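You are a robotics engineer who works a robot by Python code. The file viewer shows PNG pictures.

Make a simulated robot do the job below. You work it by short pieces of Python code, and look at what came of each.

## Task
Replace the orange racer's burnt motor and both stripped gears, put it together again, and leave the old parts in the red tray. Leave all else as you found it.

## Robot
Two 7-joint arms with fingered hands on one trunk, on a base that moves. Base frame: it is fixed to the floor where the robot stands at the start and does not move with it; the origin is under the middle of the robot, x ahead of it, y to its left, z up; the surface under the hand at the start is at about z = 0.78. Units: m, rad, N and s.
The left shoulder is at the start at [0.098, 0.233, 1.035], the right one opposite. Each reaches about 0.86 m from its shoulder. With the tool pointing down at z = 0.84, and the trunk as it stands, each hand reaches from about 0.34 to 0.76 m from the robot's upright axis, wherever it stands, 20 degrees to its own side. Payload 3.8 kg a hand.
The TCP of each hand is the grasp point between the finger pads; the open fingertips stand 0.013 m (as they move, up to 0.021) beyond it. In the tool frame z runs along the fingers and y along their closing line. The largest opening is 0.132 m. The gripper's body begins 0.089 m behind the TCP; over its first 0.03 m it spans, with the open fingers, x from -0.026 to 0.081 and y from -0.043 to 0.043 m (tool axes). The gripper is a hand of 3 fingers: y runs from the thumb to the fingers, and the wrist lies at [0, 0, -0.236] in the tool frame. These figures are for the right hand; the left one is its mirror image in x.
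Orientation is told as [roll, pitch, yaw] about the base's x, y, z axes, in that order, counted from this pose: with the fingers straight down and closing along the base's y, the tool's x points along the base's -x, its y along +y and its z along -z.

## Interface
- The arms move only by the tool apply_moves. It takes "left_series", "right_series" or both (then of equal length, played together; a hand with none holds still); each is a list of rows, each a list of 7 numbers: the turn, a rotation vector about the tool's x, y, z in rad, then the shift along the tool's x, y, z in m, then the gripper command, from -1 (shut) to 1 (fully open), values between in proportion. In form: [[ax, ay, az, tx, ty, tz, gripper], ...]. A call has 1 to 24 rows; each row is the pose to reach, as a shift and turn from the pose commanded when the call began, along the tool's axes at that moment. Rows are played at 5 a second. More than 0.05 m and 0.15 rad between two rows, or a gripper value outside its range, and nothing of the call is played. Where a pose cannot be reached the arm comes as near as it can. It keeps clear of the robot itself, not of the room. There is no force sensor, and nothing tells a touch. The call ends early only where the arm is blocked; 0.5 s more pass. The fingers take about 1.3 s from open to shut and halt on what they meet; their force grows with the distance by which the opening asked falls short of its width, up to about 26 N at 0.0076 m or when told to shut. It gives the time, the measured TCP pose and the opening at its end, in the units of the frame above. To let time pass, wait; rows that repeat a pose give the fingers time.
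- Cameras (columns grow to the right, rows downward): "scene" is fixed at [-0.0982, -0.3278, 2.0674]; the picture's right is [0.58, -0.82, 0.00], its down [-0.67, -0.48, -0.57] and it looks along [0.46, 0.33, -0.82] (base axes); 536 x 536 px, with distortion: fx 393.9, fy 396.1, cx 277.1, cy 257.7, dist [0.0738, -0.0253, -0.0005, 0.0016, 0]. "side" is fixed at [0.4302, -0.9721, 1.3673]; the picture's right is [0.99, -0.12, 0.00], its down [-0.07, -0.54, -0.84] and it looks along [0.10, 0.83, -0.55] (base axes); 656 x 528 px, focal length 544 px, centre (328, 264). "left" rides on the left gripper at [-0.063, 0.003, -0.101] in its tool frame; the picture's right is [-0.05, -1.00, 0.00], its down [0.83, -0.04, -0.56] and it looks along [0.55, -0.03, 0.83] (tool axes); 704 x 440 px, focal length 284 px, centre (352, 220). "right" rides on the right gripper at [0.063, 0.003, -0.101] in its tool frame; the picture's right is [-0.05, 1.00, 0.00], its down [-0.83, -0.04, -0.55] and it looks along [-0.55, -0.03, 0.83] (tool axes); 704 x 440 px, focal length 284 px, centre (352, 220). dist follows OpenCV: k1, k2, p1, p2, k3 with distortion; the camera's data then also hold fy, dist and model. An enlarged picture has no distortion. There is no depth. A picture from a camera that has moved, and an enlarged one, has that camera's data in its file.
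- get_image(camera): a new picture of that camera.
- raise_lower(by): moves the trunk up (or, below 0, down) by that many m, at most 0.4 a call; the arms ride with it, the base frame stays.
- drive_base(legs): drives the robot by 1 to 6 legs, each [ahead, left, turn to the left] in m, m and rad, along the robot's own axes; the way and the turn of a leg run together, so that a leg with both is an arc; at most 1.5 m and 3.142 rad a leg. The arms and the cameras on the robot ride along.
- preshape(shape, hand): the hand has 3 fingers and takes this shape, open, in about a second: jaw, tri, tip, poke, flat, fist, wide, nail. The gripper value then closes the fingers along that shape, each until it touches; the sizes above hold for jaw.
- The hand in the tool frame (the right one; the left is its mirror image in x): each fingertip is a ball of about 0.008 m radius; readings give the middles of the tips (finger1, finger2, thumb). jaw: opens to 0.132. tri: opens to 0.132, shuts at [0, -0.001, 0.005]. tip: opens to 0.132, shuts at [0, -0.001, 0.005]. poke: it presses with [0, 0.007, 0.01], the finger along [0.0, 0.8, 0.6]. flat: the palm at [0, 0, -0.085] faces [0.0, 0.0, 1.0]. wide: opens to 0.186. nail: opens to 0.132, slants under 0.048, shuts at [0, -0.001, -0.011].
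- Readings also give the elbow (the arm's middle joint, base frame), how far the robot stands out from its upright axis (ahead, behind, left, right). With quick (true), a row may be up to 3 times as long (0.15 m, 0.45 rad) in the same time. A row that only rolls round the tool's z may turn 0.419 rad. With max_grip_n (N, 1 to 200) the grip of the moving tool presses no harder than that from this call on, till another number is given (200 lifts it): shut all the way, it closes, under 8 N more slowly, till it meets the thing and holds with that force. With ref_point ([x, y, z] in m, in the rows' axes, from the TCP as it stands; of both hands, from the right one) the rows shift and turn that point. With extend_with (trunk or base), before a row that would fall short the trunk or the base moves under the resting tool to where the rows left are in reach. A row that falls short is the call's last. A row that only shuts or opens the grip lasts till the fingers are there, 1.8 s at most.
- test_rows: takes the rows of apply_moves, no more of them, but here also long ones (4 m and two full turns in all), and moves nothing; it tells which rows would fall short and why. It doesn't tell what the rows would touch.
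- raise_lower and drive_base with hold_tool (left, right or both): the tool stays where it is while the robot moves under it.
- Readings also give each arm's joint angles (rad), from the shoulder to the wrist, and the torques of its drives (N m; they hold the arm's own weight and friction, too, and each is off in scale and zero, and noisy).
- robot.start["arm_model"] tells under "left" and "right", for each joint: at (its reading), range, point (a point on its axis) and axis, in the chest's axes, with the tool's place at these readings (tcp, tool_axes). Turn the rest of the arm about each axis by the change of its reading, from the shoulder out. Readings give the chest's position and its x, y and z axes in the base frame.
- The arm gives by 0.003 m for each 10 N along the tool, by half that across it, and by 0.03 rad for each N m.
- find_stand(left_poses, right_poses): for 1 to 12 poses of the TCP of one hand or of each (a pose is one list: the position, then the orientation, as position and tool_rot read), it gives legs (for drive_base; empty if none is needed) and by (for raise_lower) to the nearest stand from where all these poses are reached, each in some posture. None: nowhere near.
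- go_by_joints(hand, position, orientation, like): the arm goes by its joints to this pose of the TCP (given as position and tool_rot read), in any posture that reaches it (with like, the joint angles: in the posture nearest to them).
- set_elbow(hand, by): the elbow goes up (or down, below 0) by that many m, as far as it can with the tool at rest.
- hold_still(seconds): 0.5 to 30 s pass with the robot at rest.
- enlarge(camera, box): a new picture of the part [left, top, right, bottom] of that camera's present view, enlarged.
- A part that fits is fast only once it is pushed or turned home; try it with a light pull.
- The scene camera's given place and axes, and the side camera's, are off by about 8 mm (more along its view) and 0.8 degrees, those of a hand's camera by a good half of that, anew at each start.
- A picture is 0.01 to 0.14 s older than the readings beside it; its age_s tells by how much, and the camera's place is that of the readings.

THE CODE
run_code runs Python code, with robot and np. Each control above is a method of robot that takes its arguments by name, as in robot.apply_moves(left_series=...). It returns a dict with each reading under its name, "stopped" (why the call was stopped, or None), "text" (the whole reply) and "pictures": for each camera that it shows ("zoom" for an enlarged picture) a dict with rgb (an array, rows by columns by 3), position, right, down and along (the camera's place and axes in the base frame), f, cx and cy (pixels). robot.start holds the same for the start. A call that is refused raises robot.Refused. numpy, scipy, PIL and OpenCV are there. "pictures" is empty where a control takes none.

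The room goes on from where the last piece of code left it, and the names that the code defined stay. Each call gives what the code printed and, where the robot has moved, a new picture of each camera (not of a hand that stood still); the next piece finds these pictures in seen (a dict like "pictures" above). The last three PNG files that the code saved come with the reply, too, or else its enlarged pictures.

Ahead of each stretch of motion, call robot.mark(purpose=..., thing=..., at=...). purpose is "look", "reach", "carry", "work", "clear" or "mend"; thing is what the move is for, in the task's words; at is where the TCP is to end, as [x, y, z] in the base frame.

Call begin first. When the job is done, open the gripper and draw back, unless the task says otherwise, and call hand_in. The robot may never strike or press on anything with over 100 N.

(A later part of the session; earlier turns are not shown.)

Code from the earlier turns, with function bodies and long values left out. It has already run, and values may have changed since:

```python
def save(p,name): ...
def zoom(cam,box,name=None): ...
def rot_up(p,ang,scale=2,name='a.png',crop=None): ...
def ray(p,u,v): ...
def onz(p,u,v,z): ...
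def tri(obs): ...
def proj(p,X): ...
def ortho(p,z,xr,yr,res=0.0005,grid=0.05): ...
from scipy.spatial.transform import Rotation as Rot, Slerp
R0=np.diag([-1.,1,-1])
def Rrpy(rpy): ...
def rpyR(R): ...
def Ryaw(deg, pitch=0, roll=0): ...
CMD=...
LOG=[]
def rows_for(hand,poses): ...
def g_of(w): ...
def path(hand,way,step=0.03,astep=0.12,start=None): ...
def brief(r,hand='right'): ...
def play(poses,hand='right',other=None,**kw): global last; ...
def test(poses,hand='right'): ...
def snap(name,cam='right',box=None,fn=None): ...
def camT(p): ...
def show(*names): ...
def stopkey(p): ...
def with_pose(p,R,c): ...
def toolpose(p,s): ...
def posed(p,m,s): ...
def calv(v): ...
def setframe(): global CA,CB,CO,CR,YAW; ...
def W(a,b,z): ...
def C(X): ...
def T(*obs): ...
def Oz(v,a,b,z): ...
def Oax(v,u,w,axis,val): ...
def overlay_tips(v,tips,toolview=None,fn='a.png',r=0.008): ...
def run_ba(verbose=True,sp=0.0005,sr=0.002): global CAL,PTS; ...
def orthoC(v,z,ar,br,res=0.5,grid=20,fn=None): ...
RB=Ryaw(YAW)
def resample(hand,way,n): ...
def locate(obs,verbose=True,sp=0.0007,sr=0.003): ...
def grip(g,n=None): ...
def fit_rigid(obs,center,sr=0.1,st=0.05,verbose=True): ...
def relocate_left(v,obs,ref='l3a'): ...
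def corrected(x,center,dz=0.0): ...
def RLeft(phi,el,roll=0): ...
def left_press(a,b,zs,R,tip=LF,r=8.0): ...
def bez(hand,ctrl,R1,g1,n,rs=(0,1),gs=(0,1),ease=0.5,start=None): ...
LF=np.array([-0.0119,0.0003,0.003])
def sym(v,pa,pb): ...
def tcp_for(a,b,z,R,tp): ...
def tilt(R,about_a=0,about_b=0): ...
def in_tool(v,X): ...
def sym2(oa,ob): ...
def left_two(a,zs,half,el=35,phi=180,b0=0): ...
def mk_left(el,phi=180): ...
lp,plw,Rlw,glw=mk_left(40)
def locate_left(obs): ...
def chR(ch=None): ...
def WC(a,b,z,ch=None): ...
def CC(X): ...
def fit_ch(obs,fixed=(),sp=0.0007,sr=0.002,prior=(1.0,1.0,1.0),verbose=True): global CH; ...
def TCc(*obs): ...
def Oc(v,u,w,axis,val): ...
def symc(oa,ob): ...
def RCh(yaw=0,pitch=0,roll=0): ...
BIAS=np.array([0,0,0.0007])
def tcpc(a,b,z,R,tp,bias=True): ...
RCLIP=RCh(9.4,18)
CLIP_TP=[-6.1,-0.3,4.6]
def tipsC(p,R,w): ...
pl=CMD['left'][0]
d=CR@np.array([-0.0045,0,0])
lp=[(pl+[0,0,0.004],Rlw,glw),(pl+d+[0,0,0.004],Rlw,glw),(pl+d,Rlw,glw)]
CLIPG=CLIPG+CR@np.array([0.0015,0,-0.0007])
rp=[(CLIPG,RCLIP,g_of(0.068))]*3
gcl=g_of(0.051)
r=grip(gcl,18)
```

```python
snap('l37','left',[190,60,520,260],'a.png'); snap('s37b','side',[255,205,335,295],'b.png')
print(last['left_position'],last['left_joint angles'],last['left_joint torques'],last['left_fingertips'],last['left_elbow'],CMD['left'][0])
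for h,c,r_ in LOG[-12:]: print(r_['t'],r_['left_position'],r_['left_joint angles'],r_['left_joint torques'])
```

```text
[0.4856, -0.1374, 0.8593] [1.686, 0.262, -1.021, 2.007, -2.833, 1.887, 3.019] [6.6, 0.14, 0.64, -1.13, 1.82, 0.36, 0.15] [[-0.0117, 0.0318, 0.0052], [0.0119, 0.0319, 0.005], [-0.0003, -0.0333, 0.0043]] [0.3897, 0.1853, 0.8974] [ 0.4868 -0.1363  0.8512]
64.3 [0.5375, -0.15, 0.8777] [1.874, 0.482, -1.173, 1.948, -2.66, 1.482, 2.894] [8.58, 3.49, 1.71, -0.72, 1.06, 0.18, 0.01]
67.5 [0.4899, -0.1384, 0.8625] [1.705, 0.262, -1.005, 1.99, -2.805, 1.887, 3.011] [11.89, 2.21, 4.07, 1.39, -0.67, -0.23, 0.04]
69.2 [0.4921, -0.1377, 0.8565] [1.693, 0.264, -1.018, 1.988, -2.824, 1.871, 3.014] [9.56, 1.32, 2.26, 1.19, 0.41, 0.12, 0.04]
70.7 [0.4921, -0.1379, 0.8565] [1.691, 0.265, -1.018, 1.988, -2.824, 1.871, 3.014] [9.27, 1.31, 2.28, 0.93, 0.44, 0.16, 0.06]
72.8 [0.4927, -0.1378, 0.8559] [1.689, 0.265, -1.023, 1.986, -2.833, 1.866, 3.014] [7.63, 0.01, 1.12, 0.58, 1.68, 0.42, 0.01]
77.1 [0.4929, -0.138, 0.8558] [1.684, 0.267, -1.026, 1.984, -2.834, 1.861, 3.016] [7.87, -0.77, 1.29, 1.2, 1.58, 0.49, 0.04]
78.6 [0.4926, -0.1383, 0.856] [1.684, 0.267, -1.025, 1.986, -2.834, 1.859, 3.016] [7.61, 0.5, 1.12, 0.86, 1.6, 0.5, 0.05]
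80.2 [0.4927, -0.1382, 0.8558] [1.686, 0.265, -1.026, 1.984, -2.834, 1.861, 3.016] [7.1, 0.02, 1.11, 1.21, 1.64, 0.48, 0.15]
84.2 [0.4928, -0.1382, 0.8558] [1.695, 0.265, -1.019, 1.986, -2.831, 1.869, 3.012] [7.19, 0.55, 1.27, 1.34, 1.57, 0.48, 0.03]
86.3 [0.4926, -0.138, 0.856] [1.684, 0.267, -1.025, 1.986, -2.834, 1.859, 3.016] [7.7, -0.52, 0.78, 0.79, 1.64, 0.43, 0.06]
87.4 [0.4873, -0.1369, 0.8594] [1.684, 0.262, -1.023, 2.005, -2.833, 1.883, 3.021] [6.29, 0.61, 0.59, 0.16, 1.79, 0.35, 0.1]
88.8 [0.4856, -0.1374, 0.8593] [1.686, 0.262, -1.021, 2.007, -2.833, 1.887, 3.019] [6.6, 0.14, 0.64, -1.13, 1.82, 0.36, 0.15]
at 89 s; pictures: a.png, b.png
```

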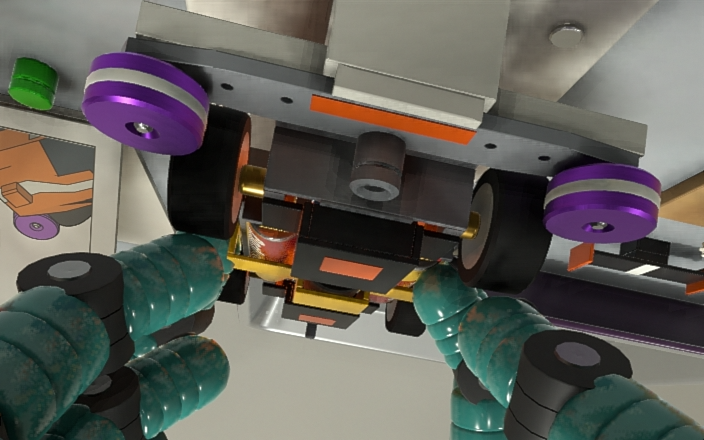

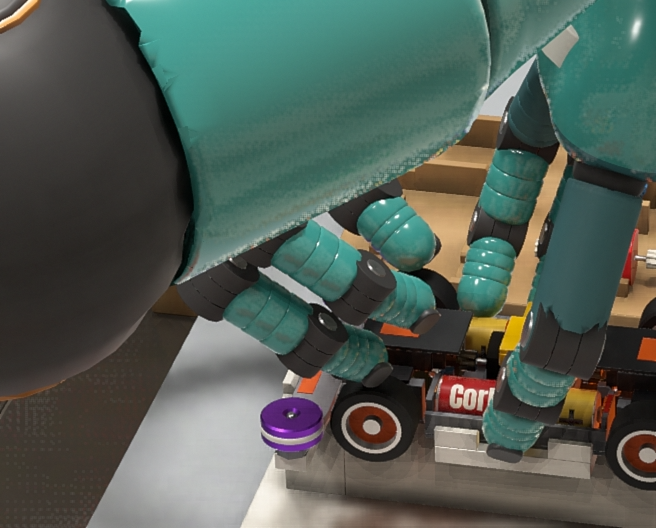

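```python
robot.mark(purpose='work',thing='yellow battery clip, pulled off',at=(CLIPG+[0,0,0.016]).tolist())
r=play([(CLIPG+[0,0,u/1000],RCLIP,gcl) for u in [1,2,3,4,5.5,7]]); print(r['right_fingertips'],r['right_joint torques'])
snap('r38','right',[215,110,495,285],'a.png'); snap('s38','side',[290,225,370,295],'b.png'); snap('l38','left',[190,60,520,260],'c.png')
```

```text
t 91.0 right pos [ 0.5261 -0.1508  0.8459] err mm [-1.   0.   0.6] rot err mrad [-1. -2.  4.] w 0.0514 stopped None
[[0.0119, 0.0311, 0.005], [-0.0116, 0.035, 0.0051], [0.0001, -0.0349, 0.0038]] [11.76, 3.43, 4.97, -0.01, 0.12, 0.01, 0.03]
at 91 s; pictures: scene, right, side, a.png, b.png, c.png
```

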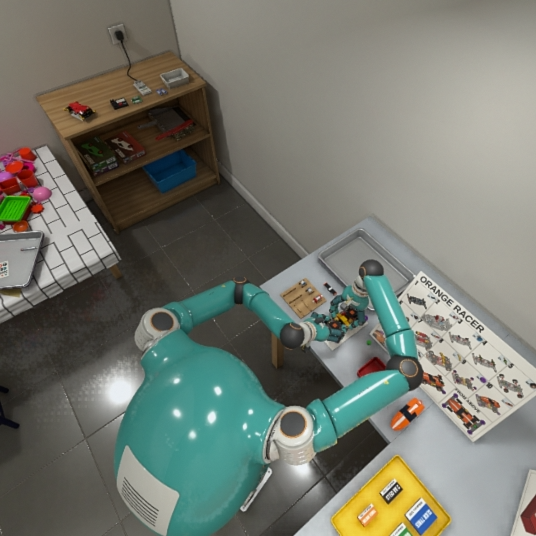

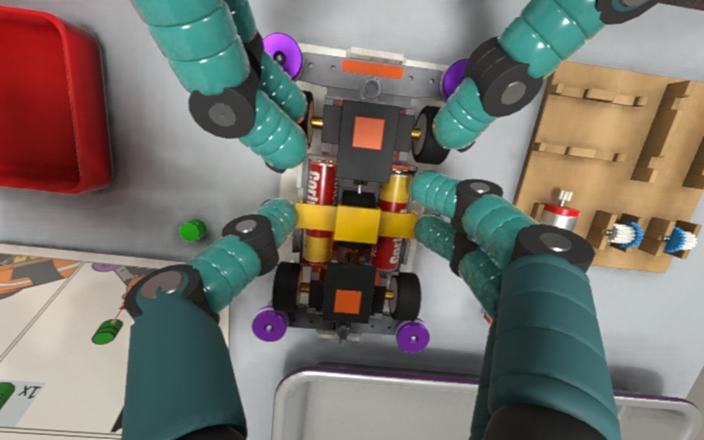

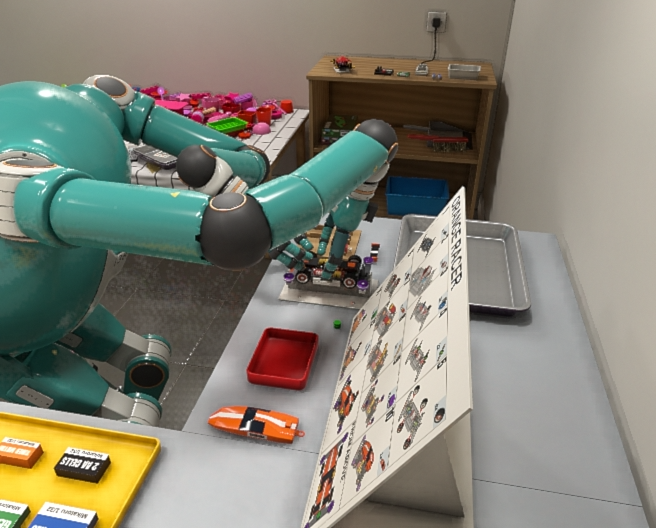

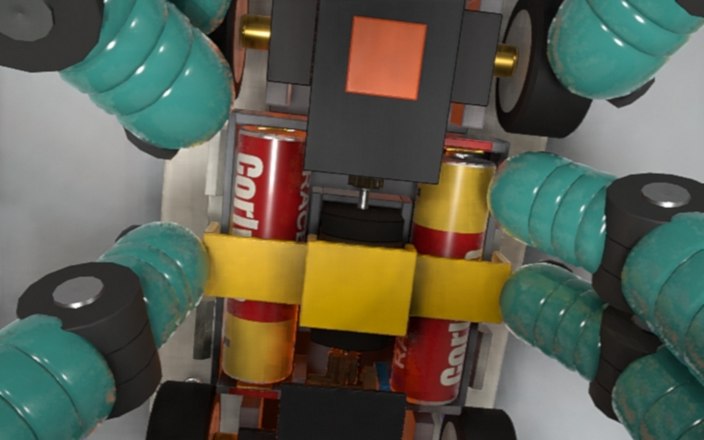

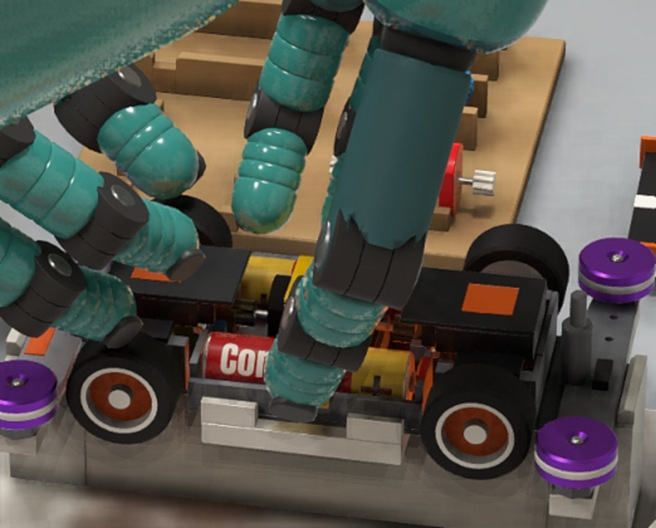

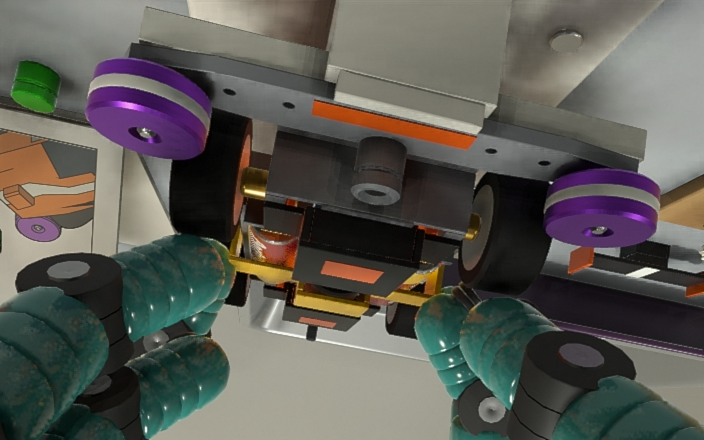

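```python
robot.mark(purpose='mend',thing='yellow battery clip, gripped anew',at=CLIPG.tolist())
p=CMD['right'][0]; CLIPG=CLIPG-[0,0,0.001]
g68=g_of(0.066)
r=play([(p,RCLIP,g68),(p,RCLIP,g68),(CLIPG+[0,0,0.004],RCLIP,g68),(CLIPG,RCLIP,g68)])
gcl=g_of(0.043)
r=grip(gcl,24)
snap('r39','right',[215,110,495,285],'a.png'); snap('s39','side',[290,225,370,295],'b.png')
```

```text
t 93.0 right pos [ 0.5275 -0.1517  0.8388] err mm [ 0.4 -0.9  1.5] rot err mrad [-1. -2.  4.] w 0.0651 stopped None
t 93.9 right pos [ 0.5276 -0.1519  0.839 ] err mm [ 0.5 -1.1  1.7] rot err mrad [-1. -2.  4.] w 0.0512 stopped None
[[0.0121, 0.031, 0.0045], [-0.0117, 0.0345, 0.005], [0.0002, -0.0349, 0.0038]] [11.48, 3.6, 5.28, 0.44, 0.28, 0.07, 0.02]
at 94 s; pictures: scene, right, side, a.png, b.png
```

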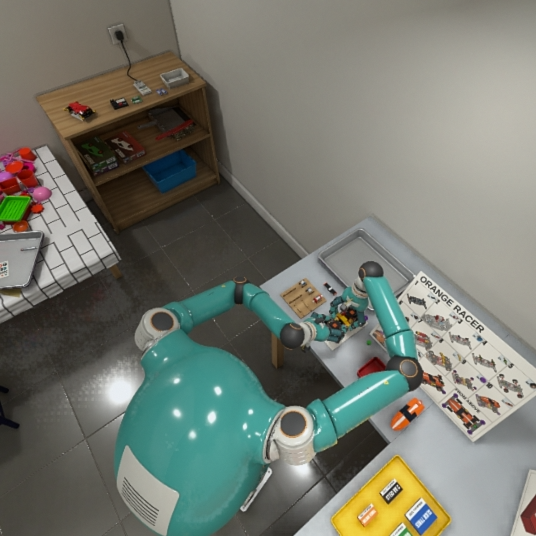

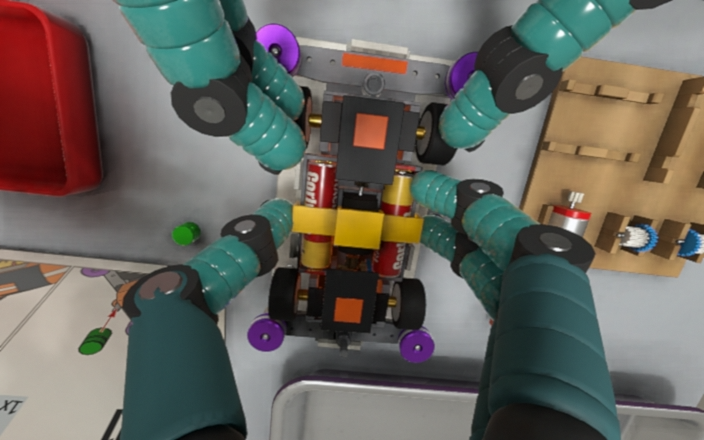

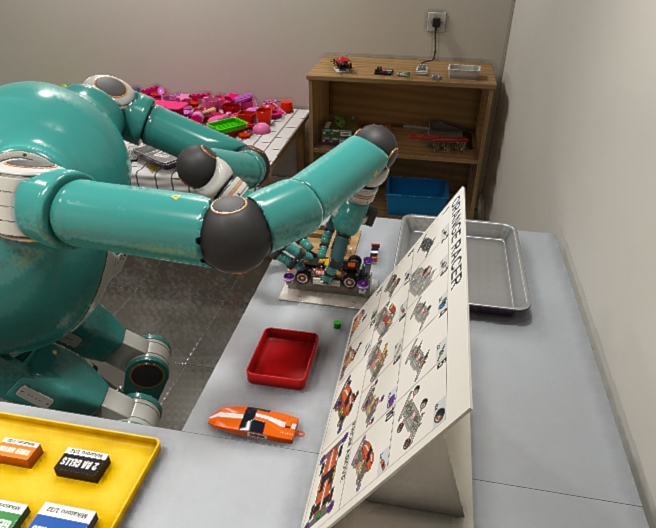

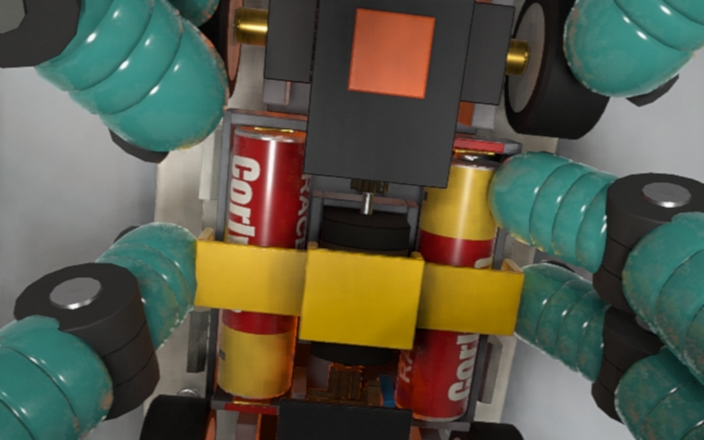

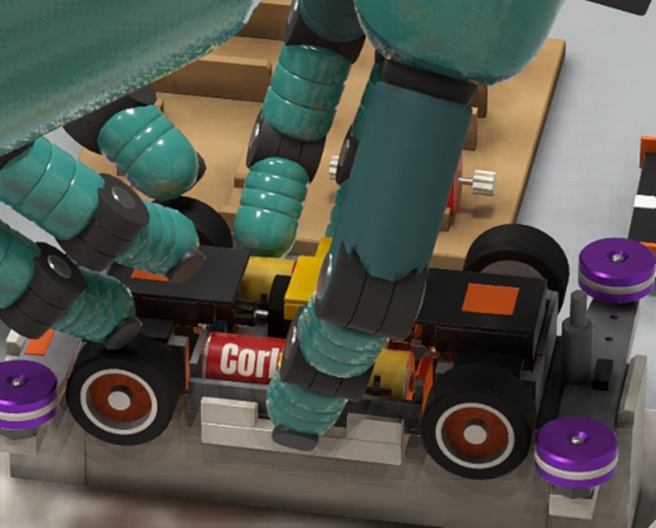

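```python
robot.mark(purpose='work',thing='yellow battery clip, pulled off',at=(CLIPG+[0,0,0.016]).tolist())
pl=CMD['left'][0]
r=play([(CLIPG+[0,0,u/1000],RCLIP,gcl) for u in [0,0.5,1.5,3]],other=[(pl-[0,0,u/1000],Rlw,glw) for u in [0.7,1.5,1.5,1.5]]); print(r['right_fingertips'],r['right_joint torques'],r['left_joint torques'])
snap('r40','right',[215,110,495,285],'a.png'); snap('s40','side',[290,225,370,295],'b.png')
```

```text
t 95.2 right pos [ 0.5265 -0.1515  0.8388] err mm [-0.6 -0.7 -1.5] rot err mrad [-0. -2. -1.] w 0.0485 stopped None
[[0.0129, 0.0297, 0.0052], [-0.0117, 0.0345, 0.005], [0.0006, -0.0331, 0.0037]] [12.86, 2.96, 6.11, 0.1, 0.44, -0.01, -0.19] [5.14, 1.66, -0.13, -1.37, 2.15, 0.45, 0.16]
at 95 s; pictures: scene, side, a.png, b.png
```

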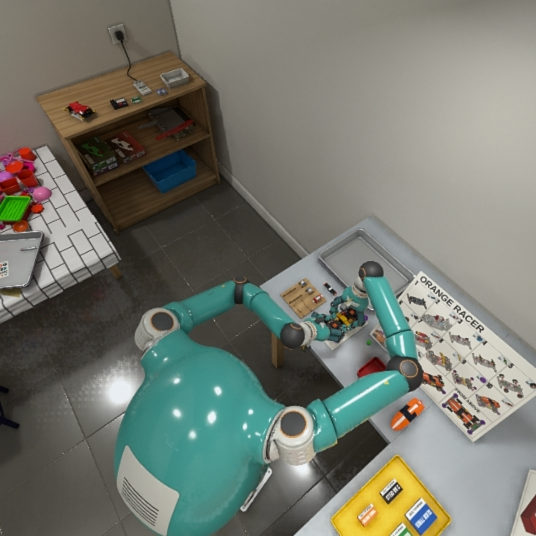

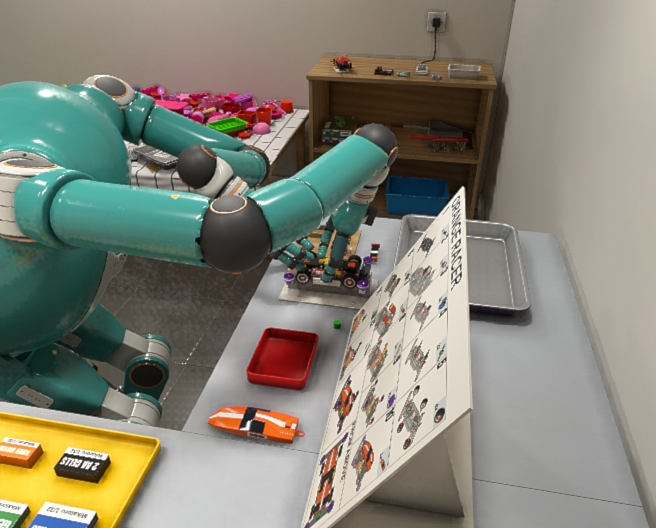

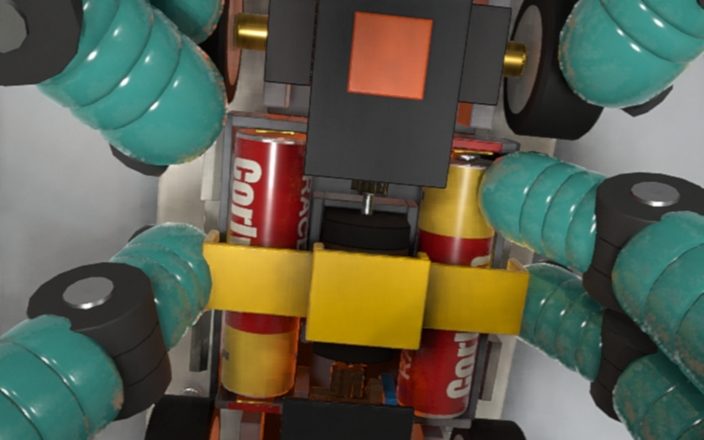

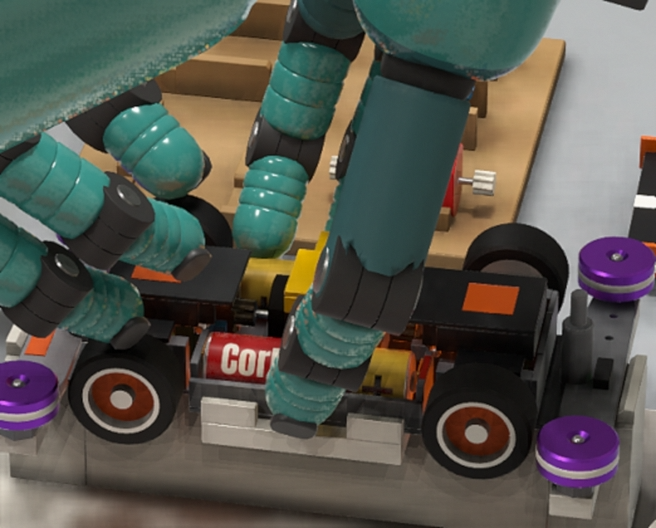

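```python
r=play([(CLIPG+[0,0,u/1000],RCLIP,gcl) for u in [4,5,6,7]]); print(r['right_fingertips'],r['right_joint torques'],r['left_joint torques'])
snap('r41','right',[215,110,495,285],'a.png'); snap('s41','side',[290,225,370,295],'b.png');snap('l41','left',[190,60,520,260],'c.png')
```

```text
t 96.5 right pos [ 0.5269 -0.1504  0.8456] err mm [-0.2  0.4  1.3] rot err mrad [-0. -2.  0.] w 0.0465 stopped None
[[0.0118, 0.0221, 0.0043], [-0.0127, 0.0382, 0.0058], [0.0008, -0.0312, 0.0043]] [11.85, 3.27, 5.11, 0.15, 0.25, -0.15, -0.01] [4.75, 1.53, 0.1, -0.64, 2.29, 0.37, 0.16]
at 96 s; pictures: scene, right, side, a.png, b.png, c.png
```

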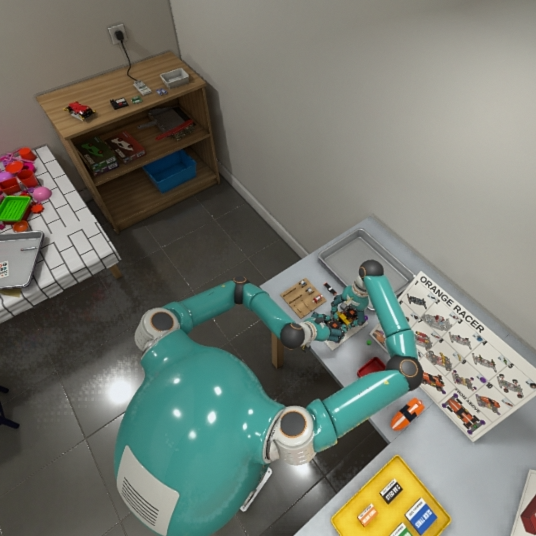

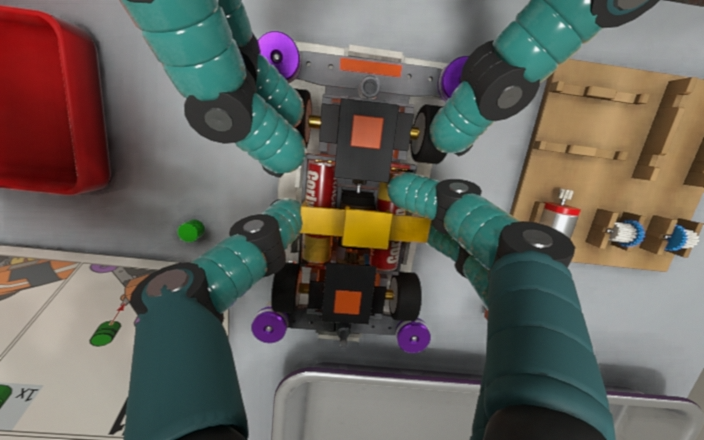

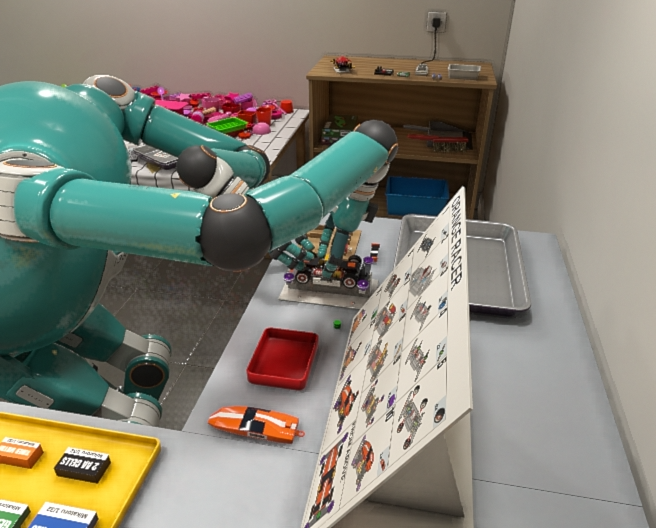

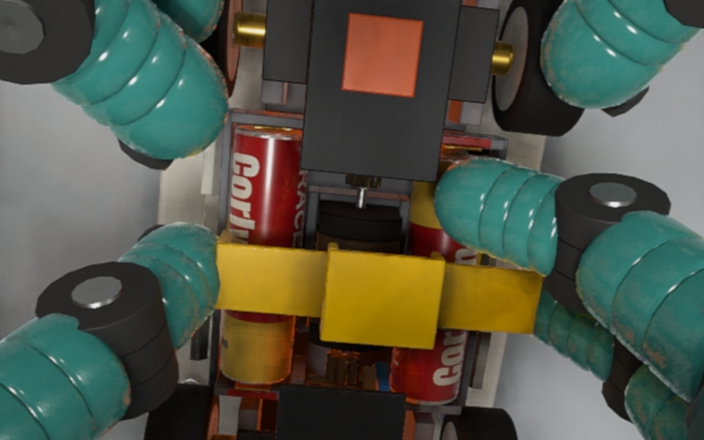

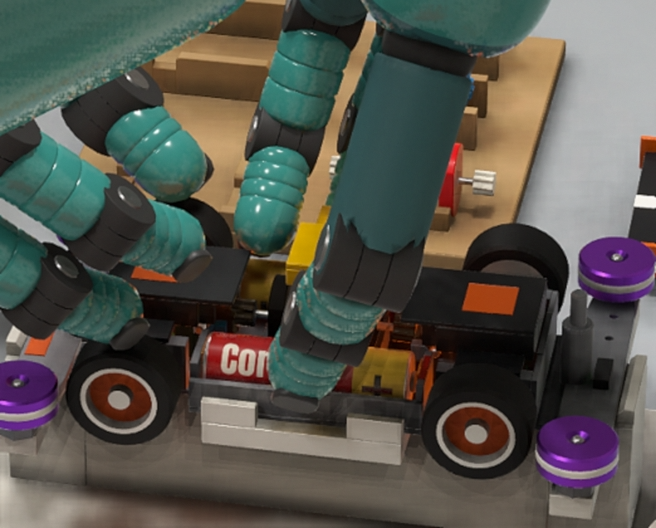

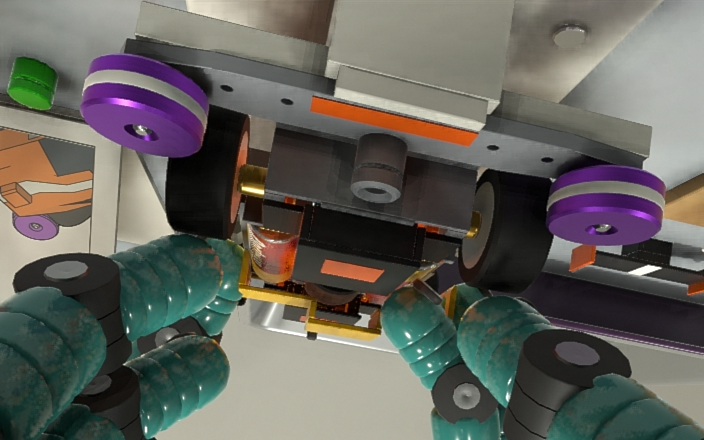

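```python
CLIP_SEAT=(CLIPG.copy(),RCLIP.copy())
RCLP=tilt(Ryaw(YAW+9.4),0,18)
CLP=tcp_for(-104,-215,1.2+10.0,RCLP,CLIP_TP)
robot.mark(purpose='carry',thing='yellow battery clip',at=CLP.tolist())
p=CMD['right'][0]
rp=path('right',[(p+CR@np.array([0.003,0,0.014]),RCLIP,gcl,0.007)])
rp+=bez('right',[W(30,0,115),W(30,-130,120),W(-100,-215,110),CLP+[0,0,0.010]],RCLP,gcl,14,start=rp[-1],ease=0.5)
print([C(q[0]).tolist() for q in rp]); test(rp)
r=play(rp,max_grip_n=10); print(r['right_fingertips'])
snap('r42','right',[215,110,495,285],'a.png'); snap('s42','side',[190,320,280,400],'b.png')
```

```text
[[-2.5, -1.3, 69.0], [-1.5, -1.3, 73.7], [-0.5, -1.3, 78.3], [7.4, -4.9, 88.1], [13.0, -18.2, 97.3], [13.8, -37.8, 103.7], [10.0, -60.5, 107.4], [2.2, -84.6, 109.0], [-9.1, -108.9, 108.4], [-23.1, -132.3, 105.8], [-39.0, -154.1, 100.9], [-55.9, -173.5, 93.5], [-72.5, -189.9, 83.5], [-87.5, -202.5, 70.8], [-99.0, -210.8, 55.8], [-105.8, -214.7, 40.4], [-108.3, -215.7, 27.4]]
every row is in reach
right fingertips at the last pose, as now bent (base frame): [[0.353, -0.3, 0.809], [0.378, -0.287, 0.801], [0.357, -0.354, 0.803]]
t 100.5 right pos [ 0.3631 -0.3227  0.8075] err mm [0.5 1.2 0.1] rot err mrad [-7.  0.  4.] w 0.0458 stopped None
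[[0.0118, 0.0221, 0.0043], [-0.0121, 0.037, 0.0056], [0.0006, -0.0316, 0.0045]]
at 101 s; pictures: scene, right, side, a.png, b.png
```

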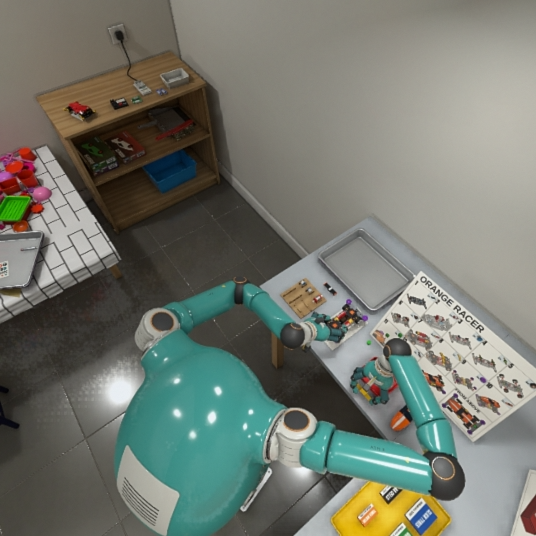

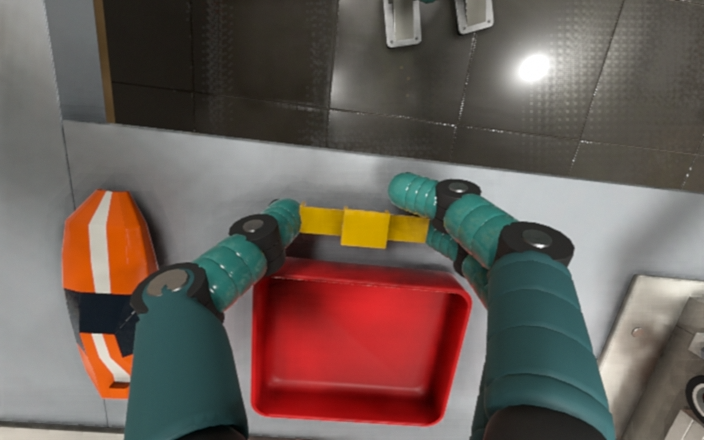

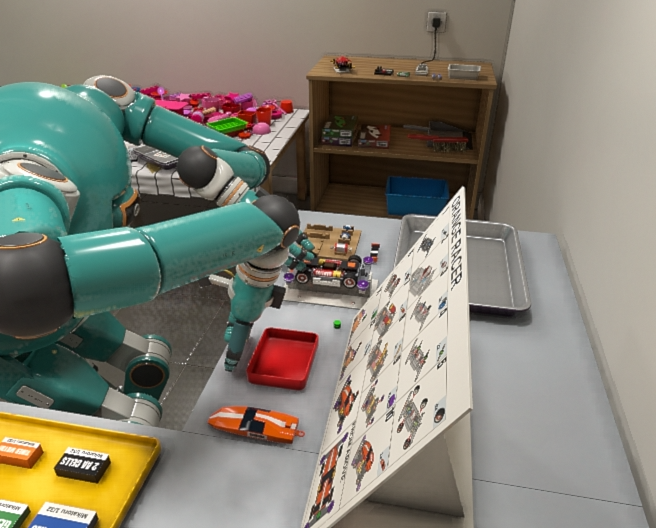

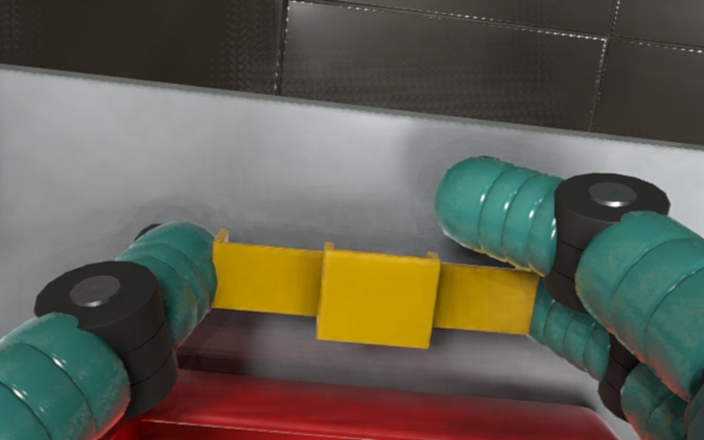

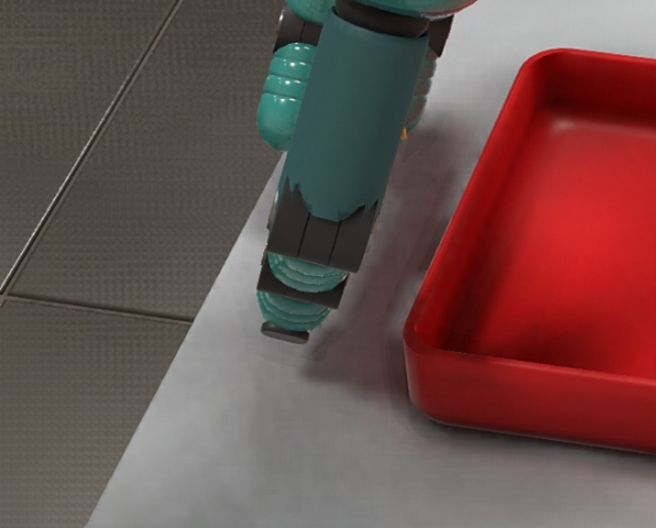

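```python
pz=CLP-[0,0,0.0005]
rp=path('right',[(pz,RCLP,gcl,0.0035)])
r=play(rp); print(r['right_joint torques'])
robot.mark(purpose='clear',thing='yellow battery clip',at=(CLP+[0,0,0.03]).tolist())
r=play([(pz,RCLP,g_of(w)) for w in (0.052,0.058,0.066,0.070)]); print(r['right_fingertips'])
snap('r43','right',[215,110,495,285],'a.png'); snap('s43','side',[275,225,385,303],'b.png'); snap('c43','scene',[300,285,375,360],'c.png')
```

```text
t 101.7 right pos [ 0.3621 -0.3241  0.7969] err mm [-0.5 -0.2 -0. ] rot err mrad [-7.  0.  4.] w 0.0458 stopped None
[5.3, 5.41, 4.16, -0.13, 0.23, -0.09, 0.04]
t 103.6 right pos [ 0.3621 -0.3241  0.7968] err mm [-0.5 -0.2 -0.1] rot err mrad [-7.  0.  4.] w 0.0696 stopped None
[[0.0123, 0.0423, 0.0055], [-0.0115, 0.0432, 0.0044], [0.0005, -0.0447, 0.0035]]
at 104 s; pictures: scene, right, side, a.png, b.png, c.png
```

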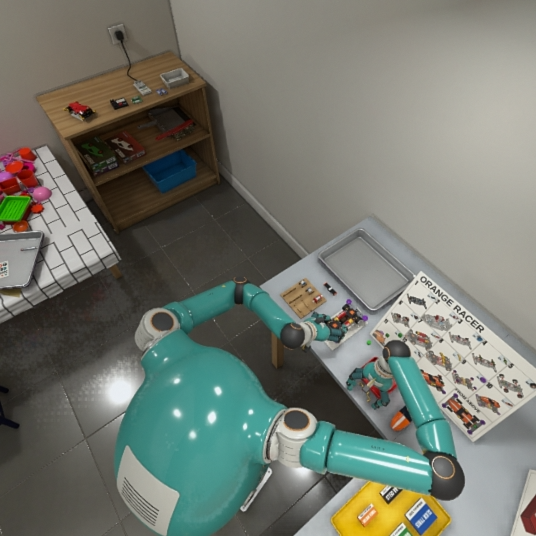

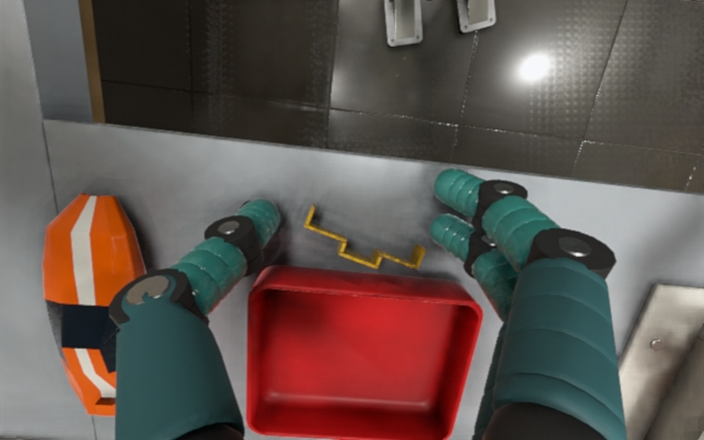

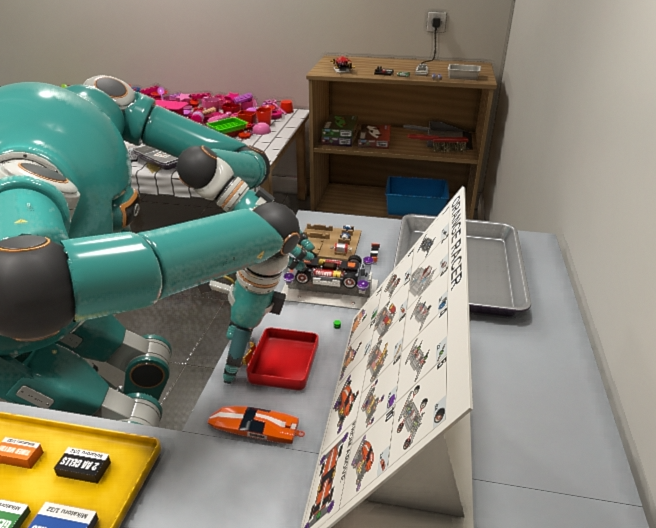

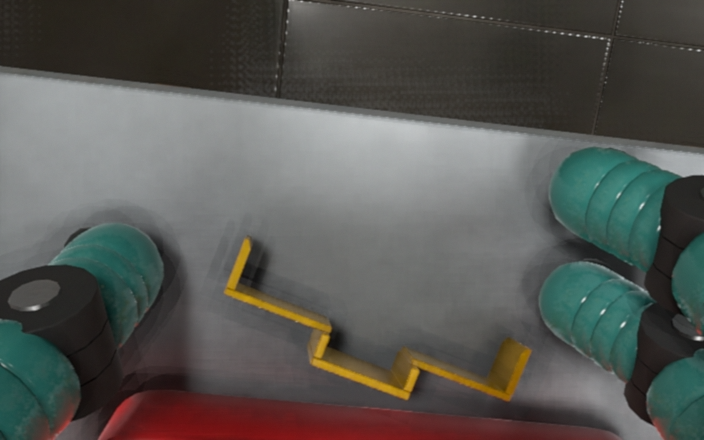

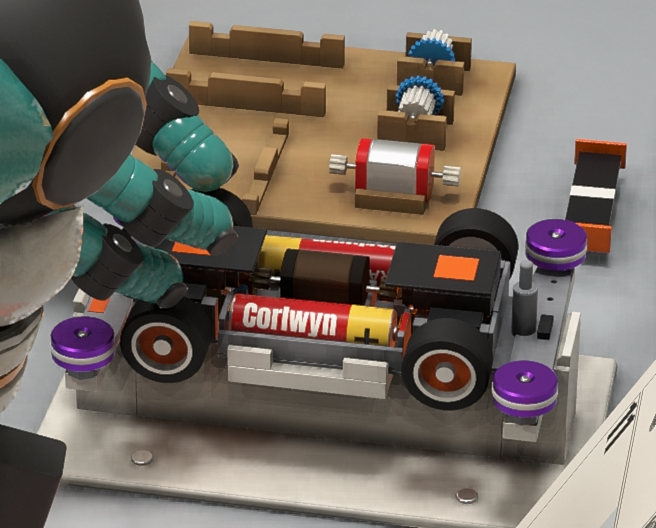

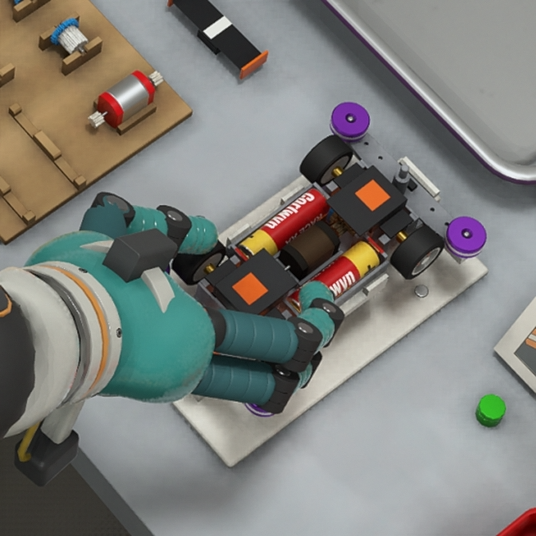

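```python
snap('s43z','side',[325,255,370,292],'a.png'); snap('c43z','scene',[325,298,365,338],'b.png'); snap('l43z','left',[290,130,430,218],'c.png')
```

```text
at 104 s; pictures: a.png, b.png, c.png
```

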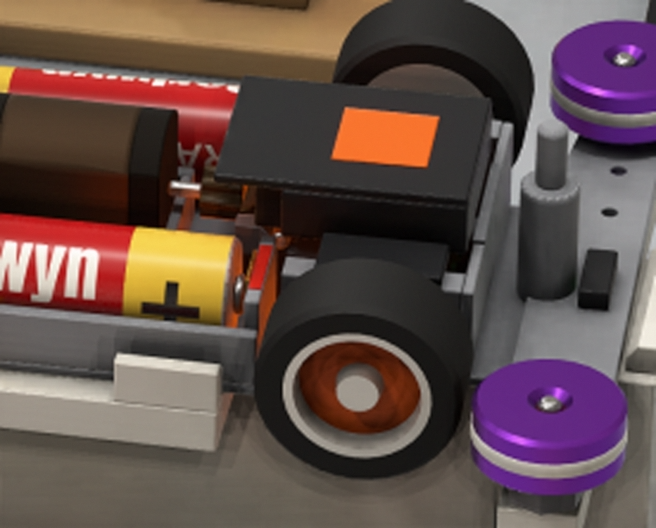

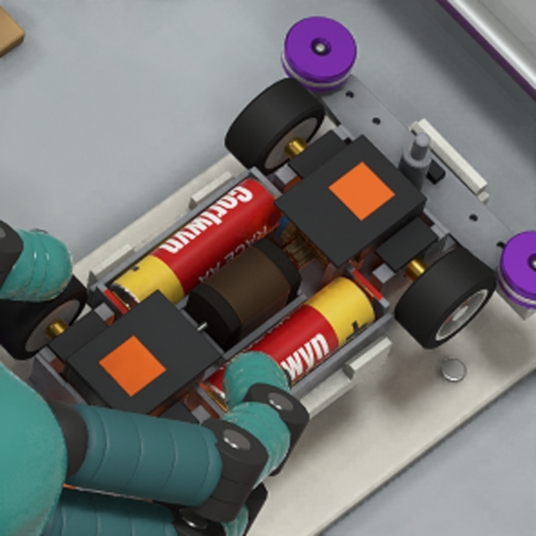

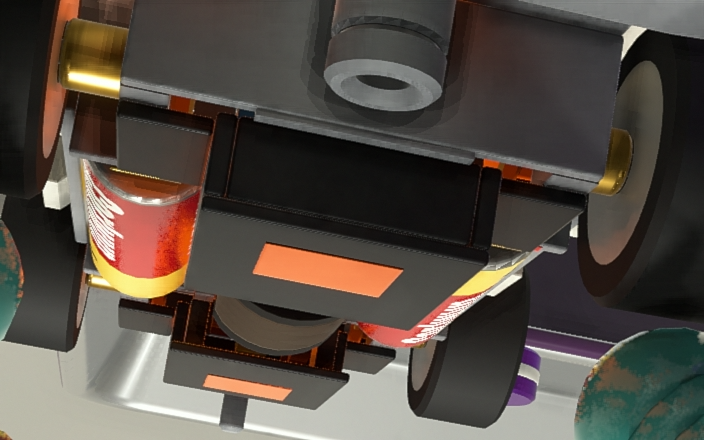

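```python
z1=zoom('scene',[388,305,424,341]); rot_up(z1,42,2,'a.png')
z2=zoom('scene',[400,325,446,371]); rot_up(z2,42,2,'b.png')
z3=zoom('scene',[422,305,458,341]); rot_up(z3,42,2,'c.png')
```

```text
at 104 s; pictures: a.png, b.png, c.png
```

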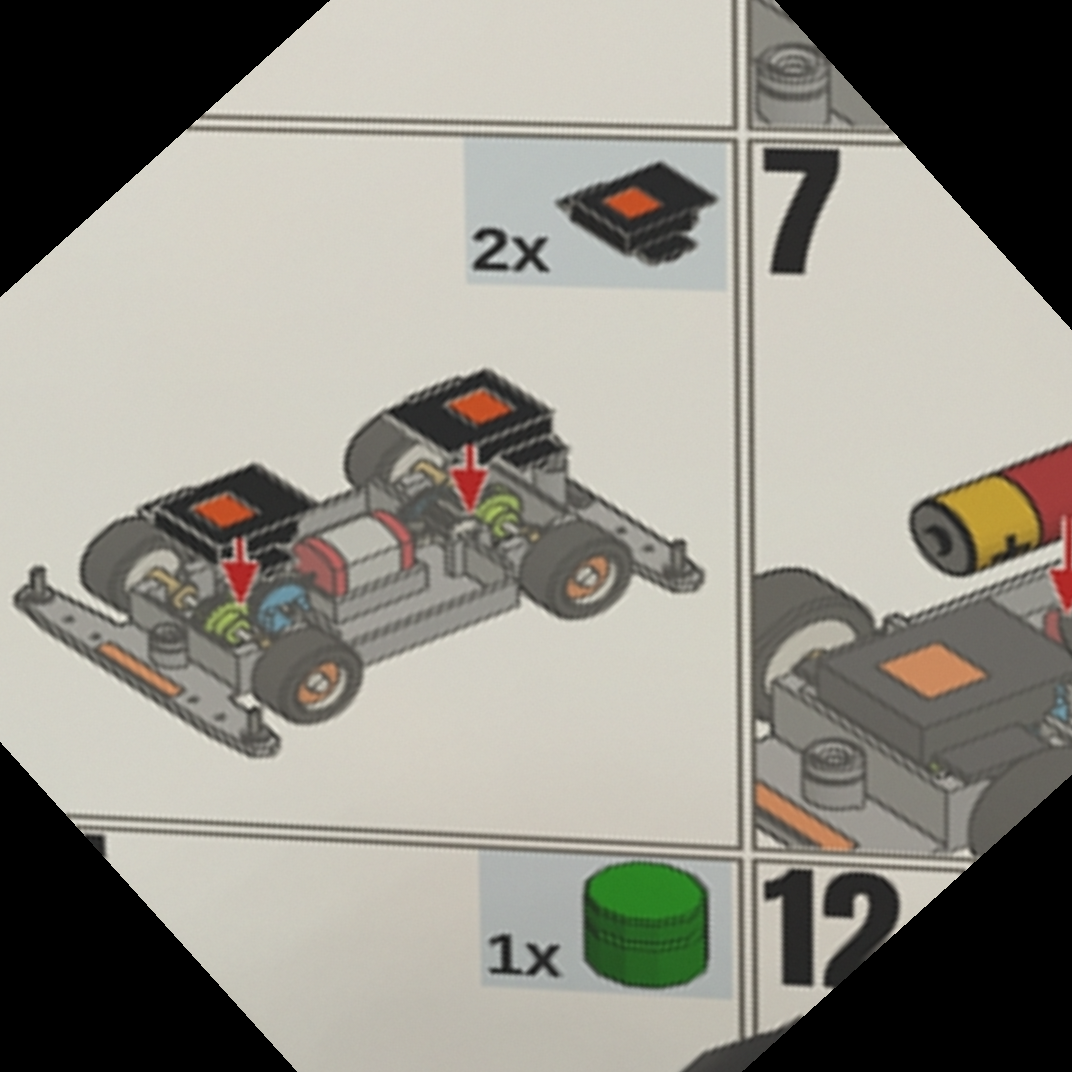

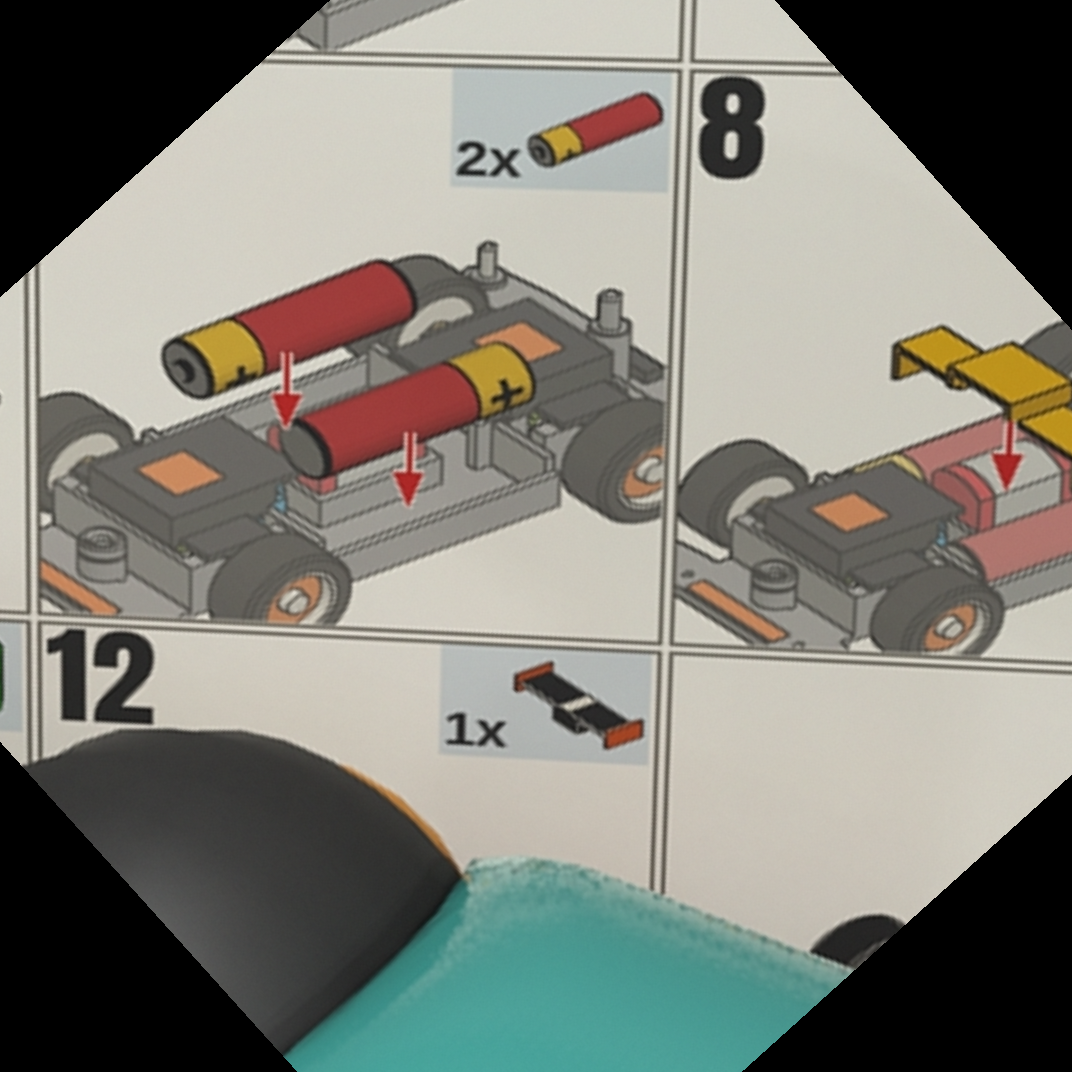

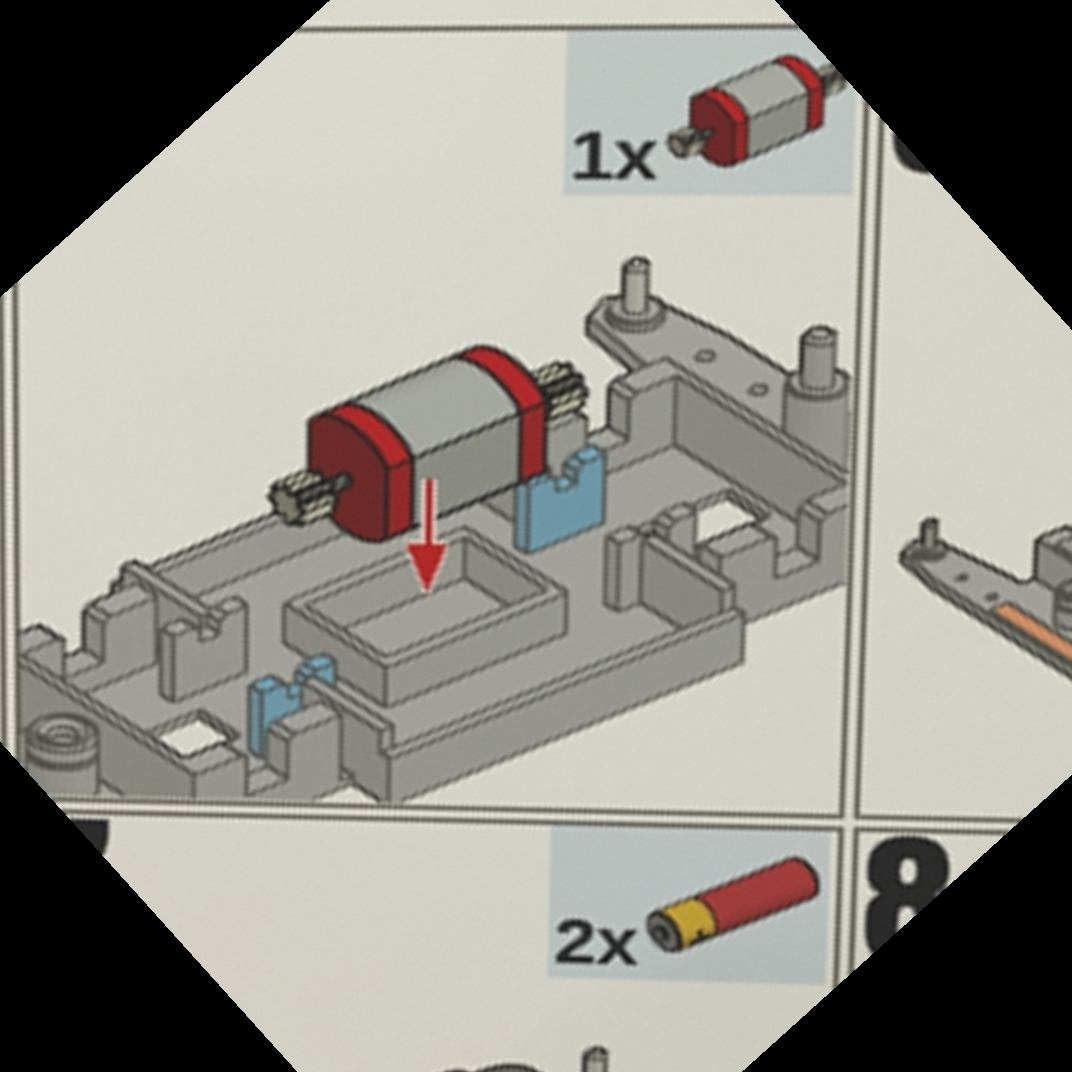

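```python
fit_ch([('s43','FR',82,335),('s43','RL',556,233),('s43','RR',525,379),('c43','RL',350,118),('c43','RR',467,235)])
print('motor top',Oc('s43z',150,110,1,0),'motor ends',Oc('s43',281,270,1,-7.5),Oc('s43',362,280,1,-7.5))
robot.mark(purpose='reach',thing='rear gear cover',at=WC(36,0,76).tolist())
p=CMD['right'][0]
rp=bez('right',[p+[0,0,0.03],W(-85,-200,80)],tilt(RB,0,8),g_of(0.11),5,ease=0.3,gs=(0.2,1))
r=play(rp)
r=robot.preshape(shape='nail',hand='right'); CMD['right'][2]=1.0; print(r['right_fingertips'],r['right_grip_width'])
Rl=RLeft(172,36)
plm=WC(-4,0,62.5+9.7)-Rl@LF
pl=CMD['left'][0]
lp=path('left',[(pl+[0,0,0.012],Rlw,glw,0.006)])
lp+=bez('left',[pl+CR@np.array([0.005,0,0.035]),plm+CR@np.array([-0.008,0,0.025]),plm+[0,0,0.006]],Rl,-1,12,gs=(0.1,0.6),rs=(0,0.7),start=lp[-1])
RC0=RCh(0,0)
rp=bez('right',[W(-20,-150,140),W(45,-50,150),WC(36,0,96)],RC0,g_of(0.030),len(lp),gs=(0.1,0.8),ease=0.4)
rt=robot.test_rows(left_series=rows_for('left',lp),right_series=rows_for('right',rp)); print(rt['text'])
print([C(q[0]).tolist() for q in rp])
```

```text
chassis [-0.5  -0.47  0.99] res [-0. -0. -0.  2.  0. -0.  0.  1. -1. -2.]
motor top [10.2  0.  63.9] motor ends [-12.1  -7.5  61.3] [12.7 -7.5 60.5]
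t 105.1 right pos [ 0.389  -0.3166  0.8609] err mm [-0.6 -0.7  0.9] rot err mrad [-2. -3.  0.] w 0.1046 stopped None
[[0.0114, 0.0743, 0.0056], [-0.0116, 0.0743, 0.0052], [-0.0003, -0.0756, 0.0032]] 0.1315
every row is in reach
left fingertips at the last pose, as now bent (base frame): [[0.514, -0.18, 0.857], [0.527, -0.186, 0.877], [0.548, -0.124, 0.868]]
right fingertips at the last pose, as now bent (base frame): [[0.574, -0.087, 0.872], [0.597, -0.093, 0.872], [0.543, -0.233, 0.873]]
[[-76.8, -193.5, 87.3], [-66.9, -184.8, 95.4], [-55.6, -174.0, 103.9], [-43.2, -161.1, 112.0], [-30.3, -146.3, 119.2], [-17.2, -129.8, 125.1], [-4.5, -111.9, 129.2], [7.4, -93.0, 131.2], [17.8, -73.8, 130.7], [26.3, -54.9, 127.5], [32.3, -37.1, 121.7], [35.6, -21.6, 113.8], [36.4, -9.1, 104.7], [35.5, 0.2, 96.0]]
at 106 s; pictures: scene, right, side
```

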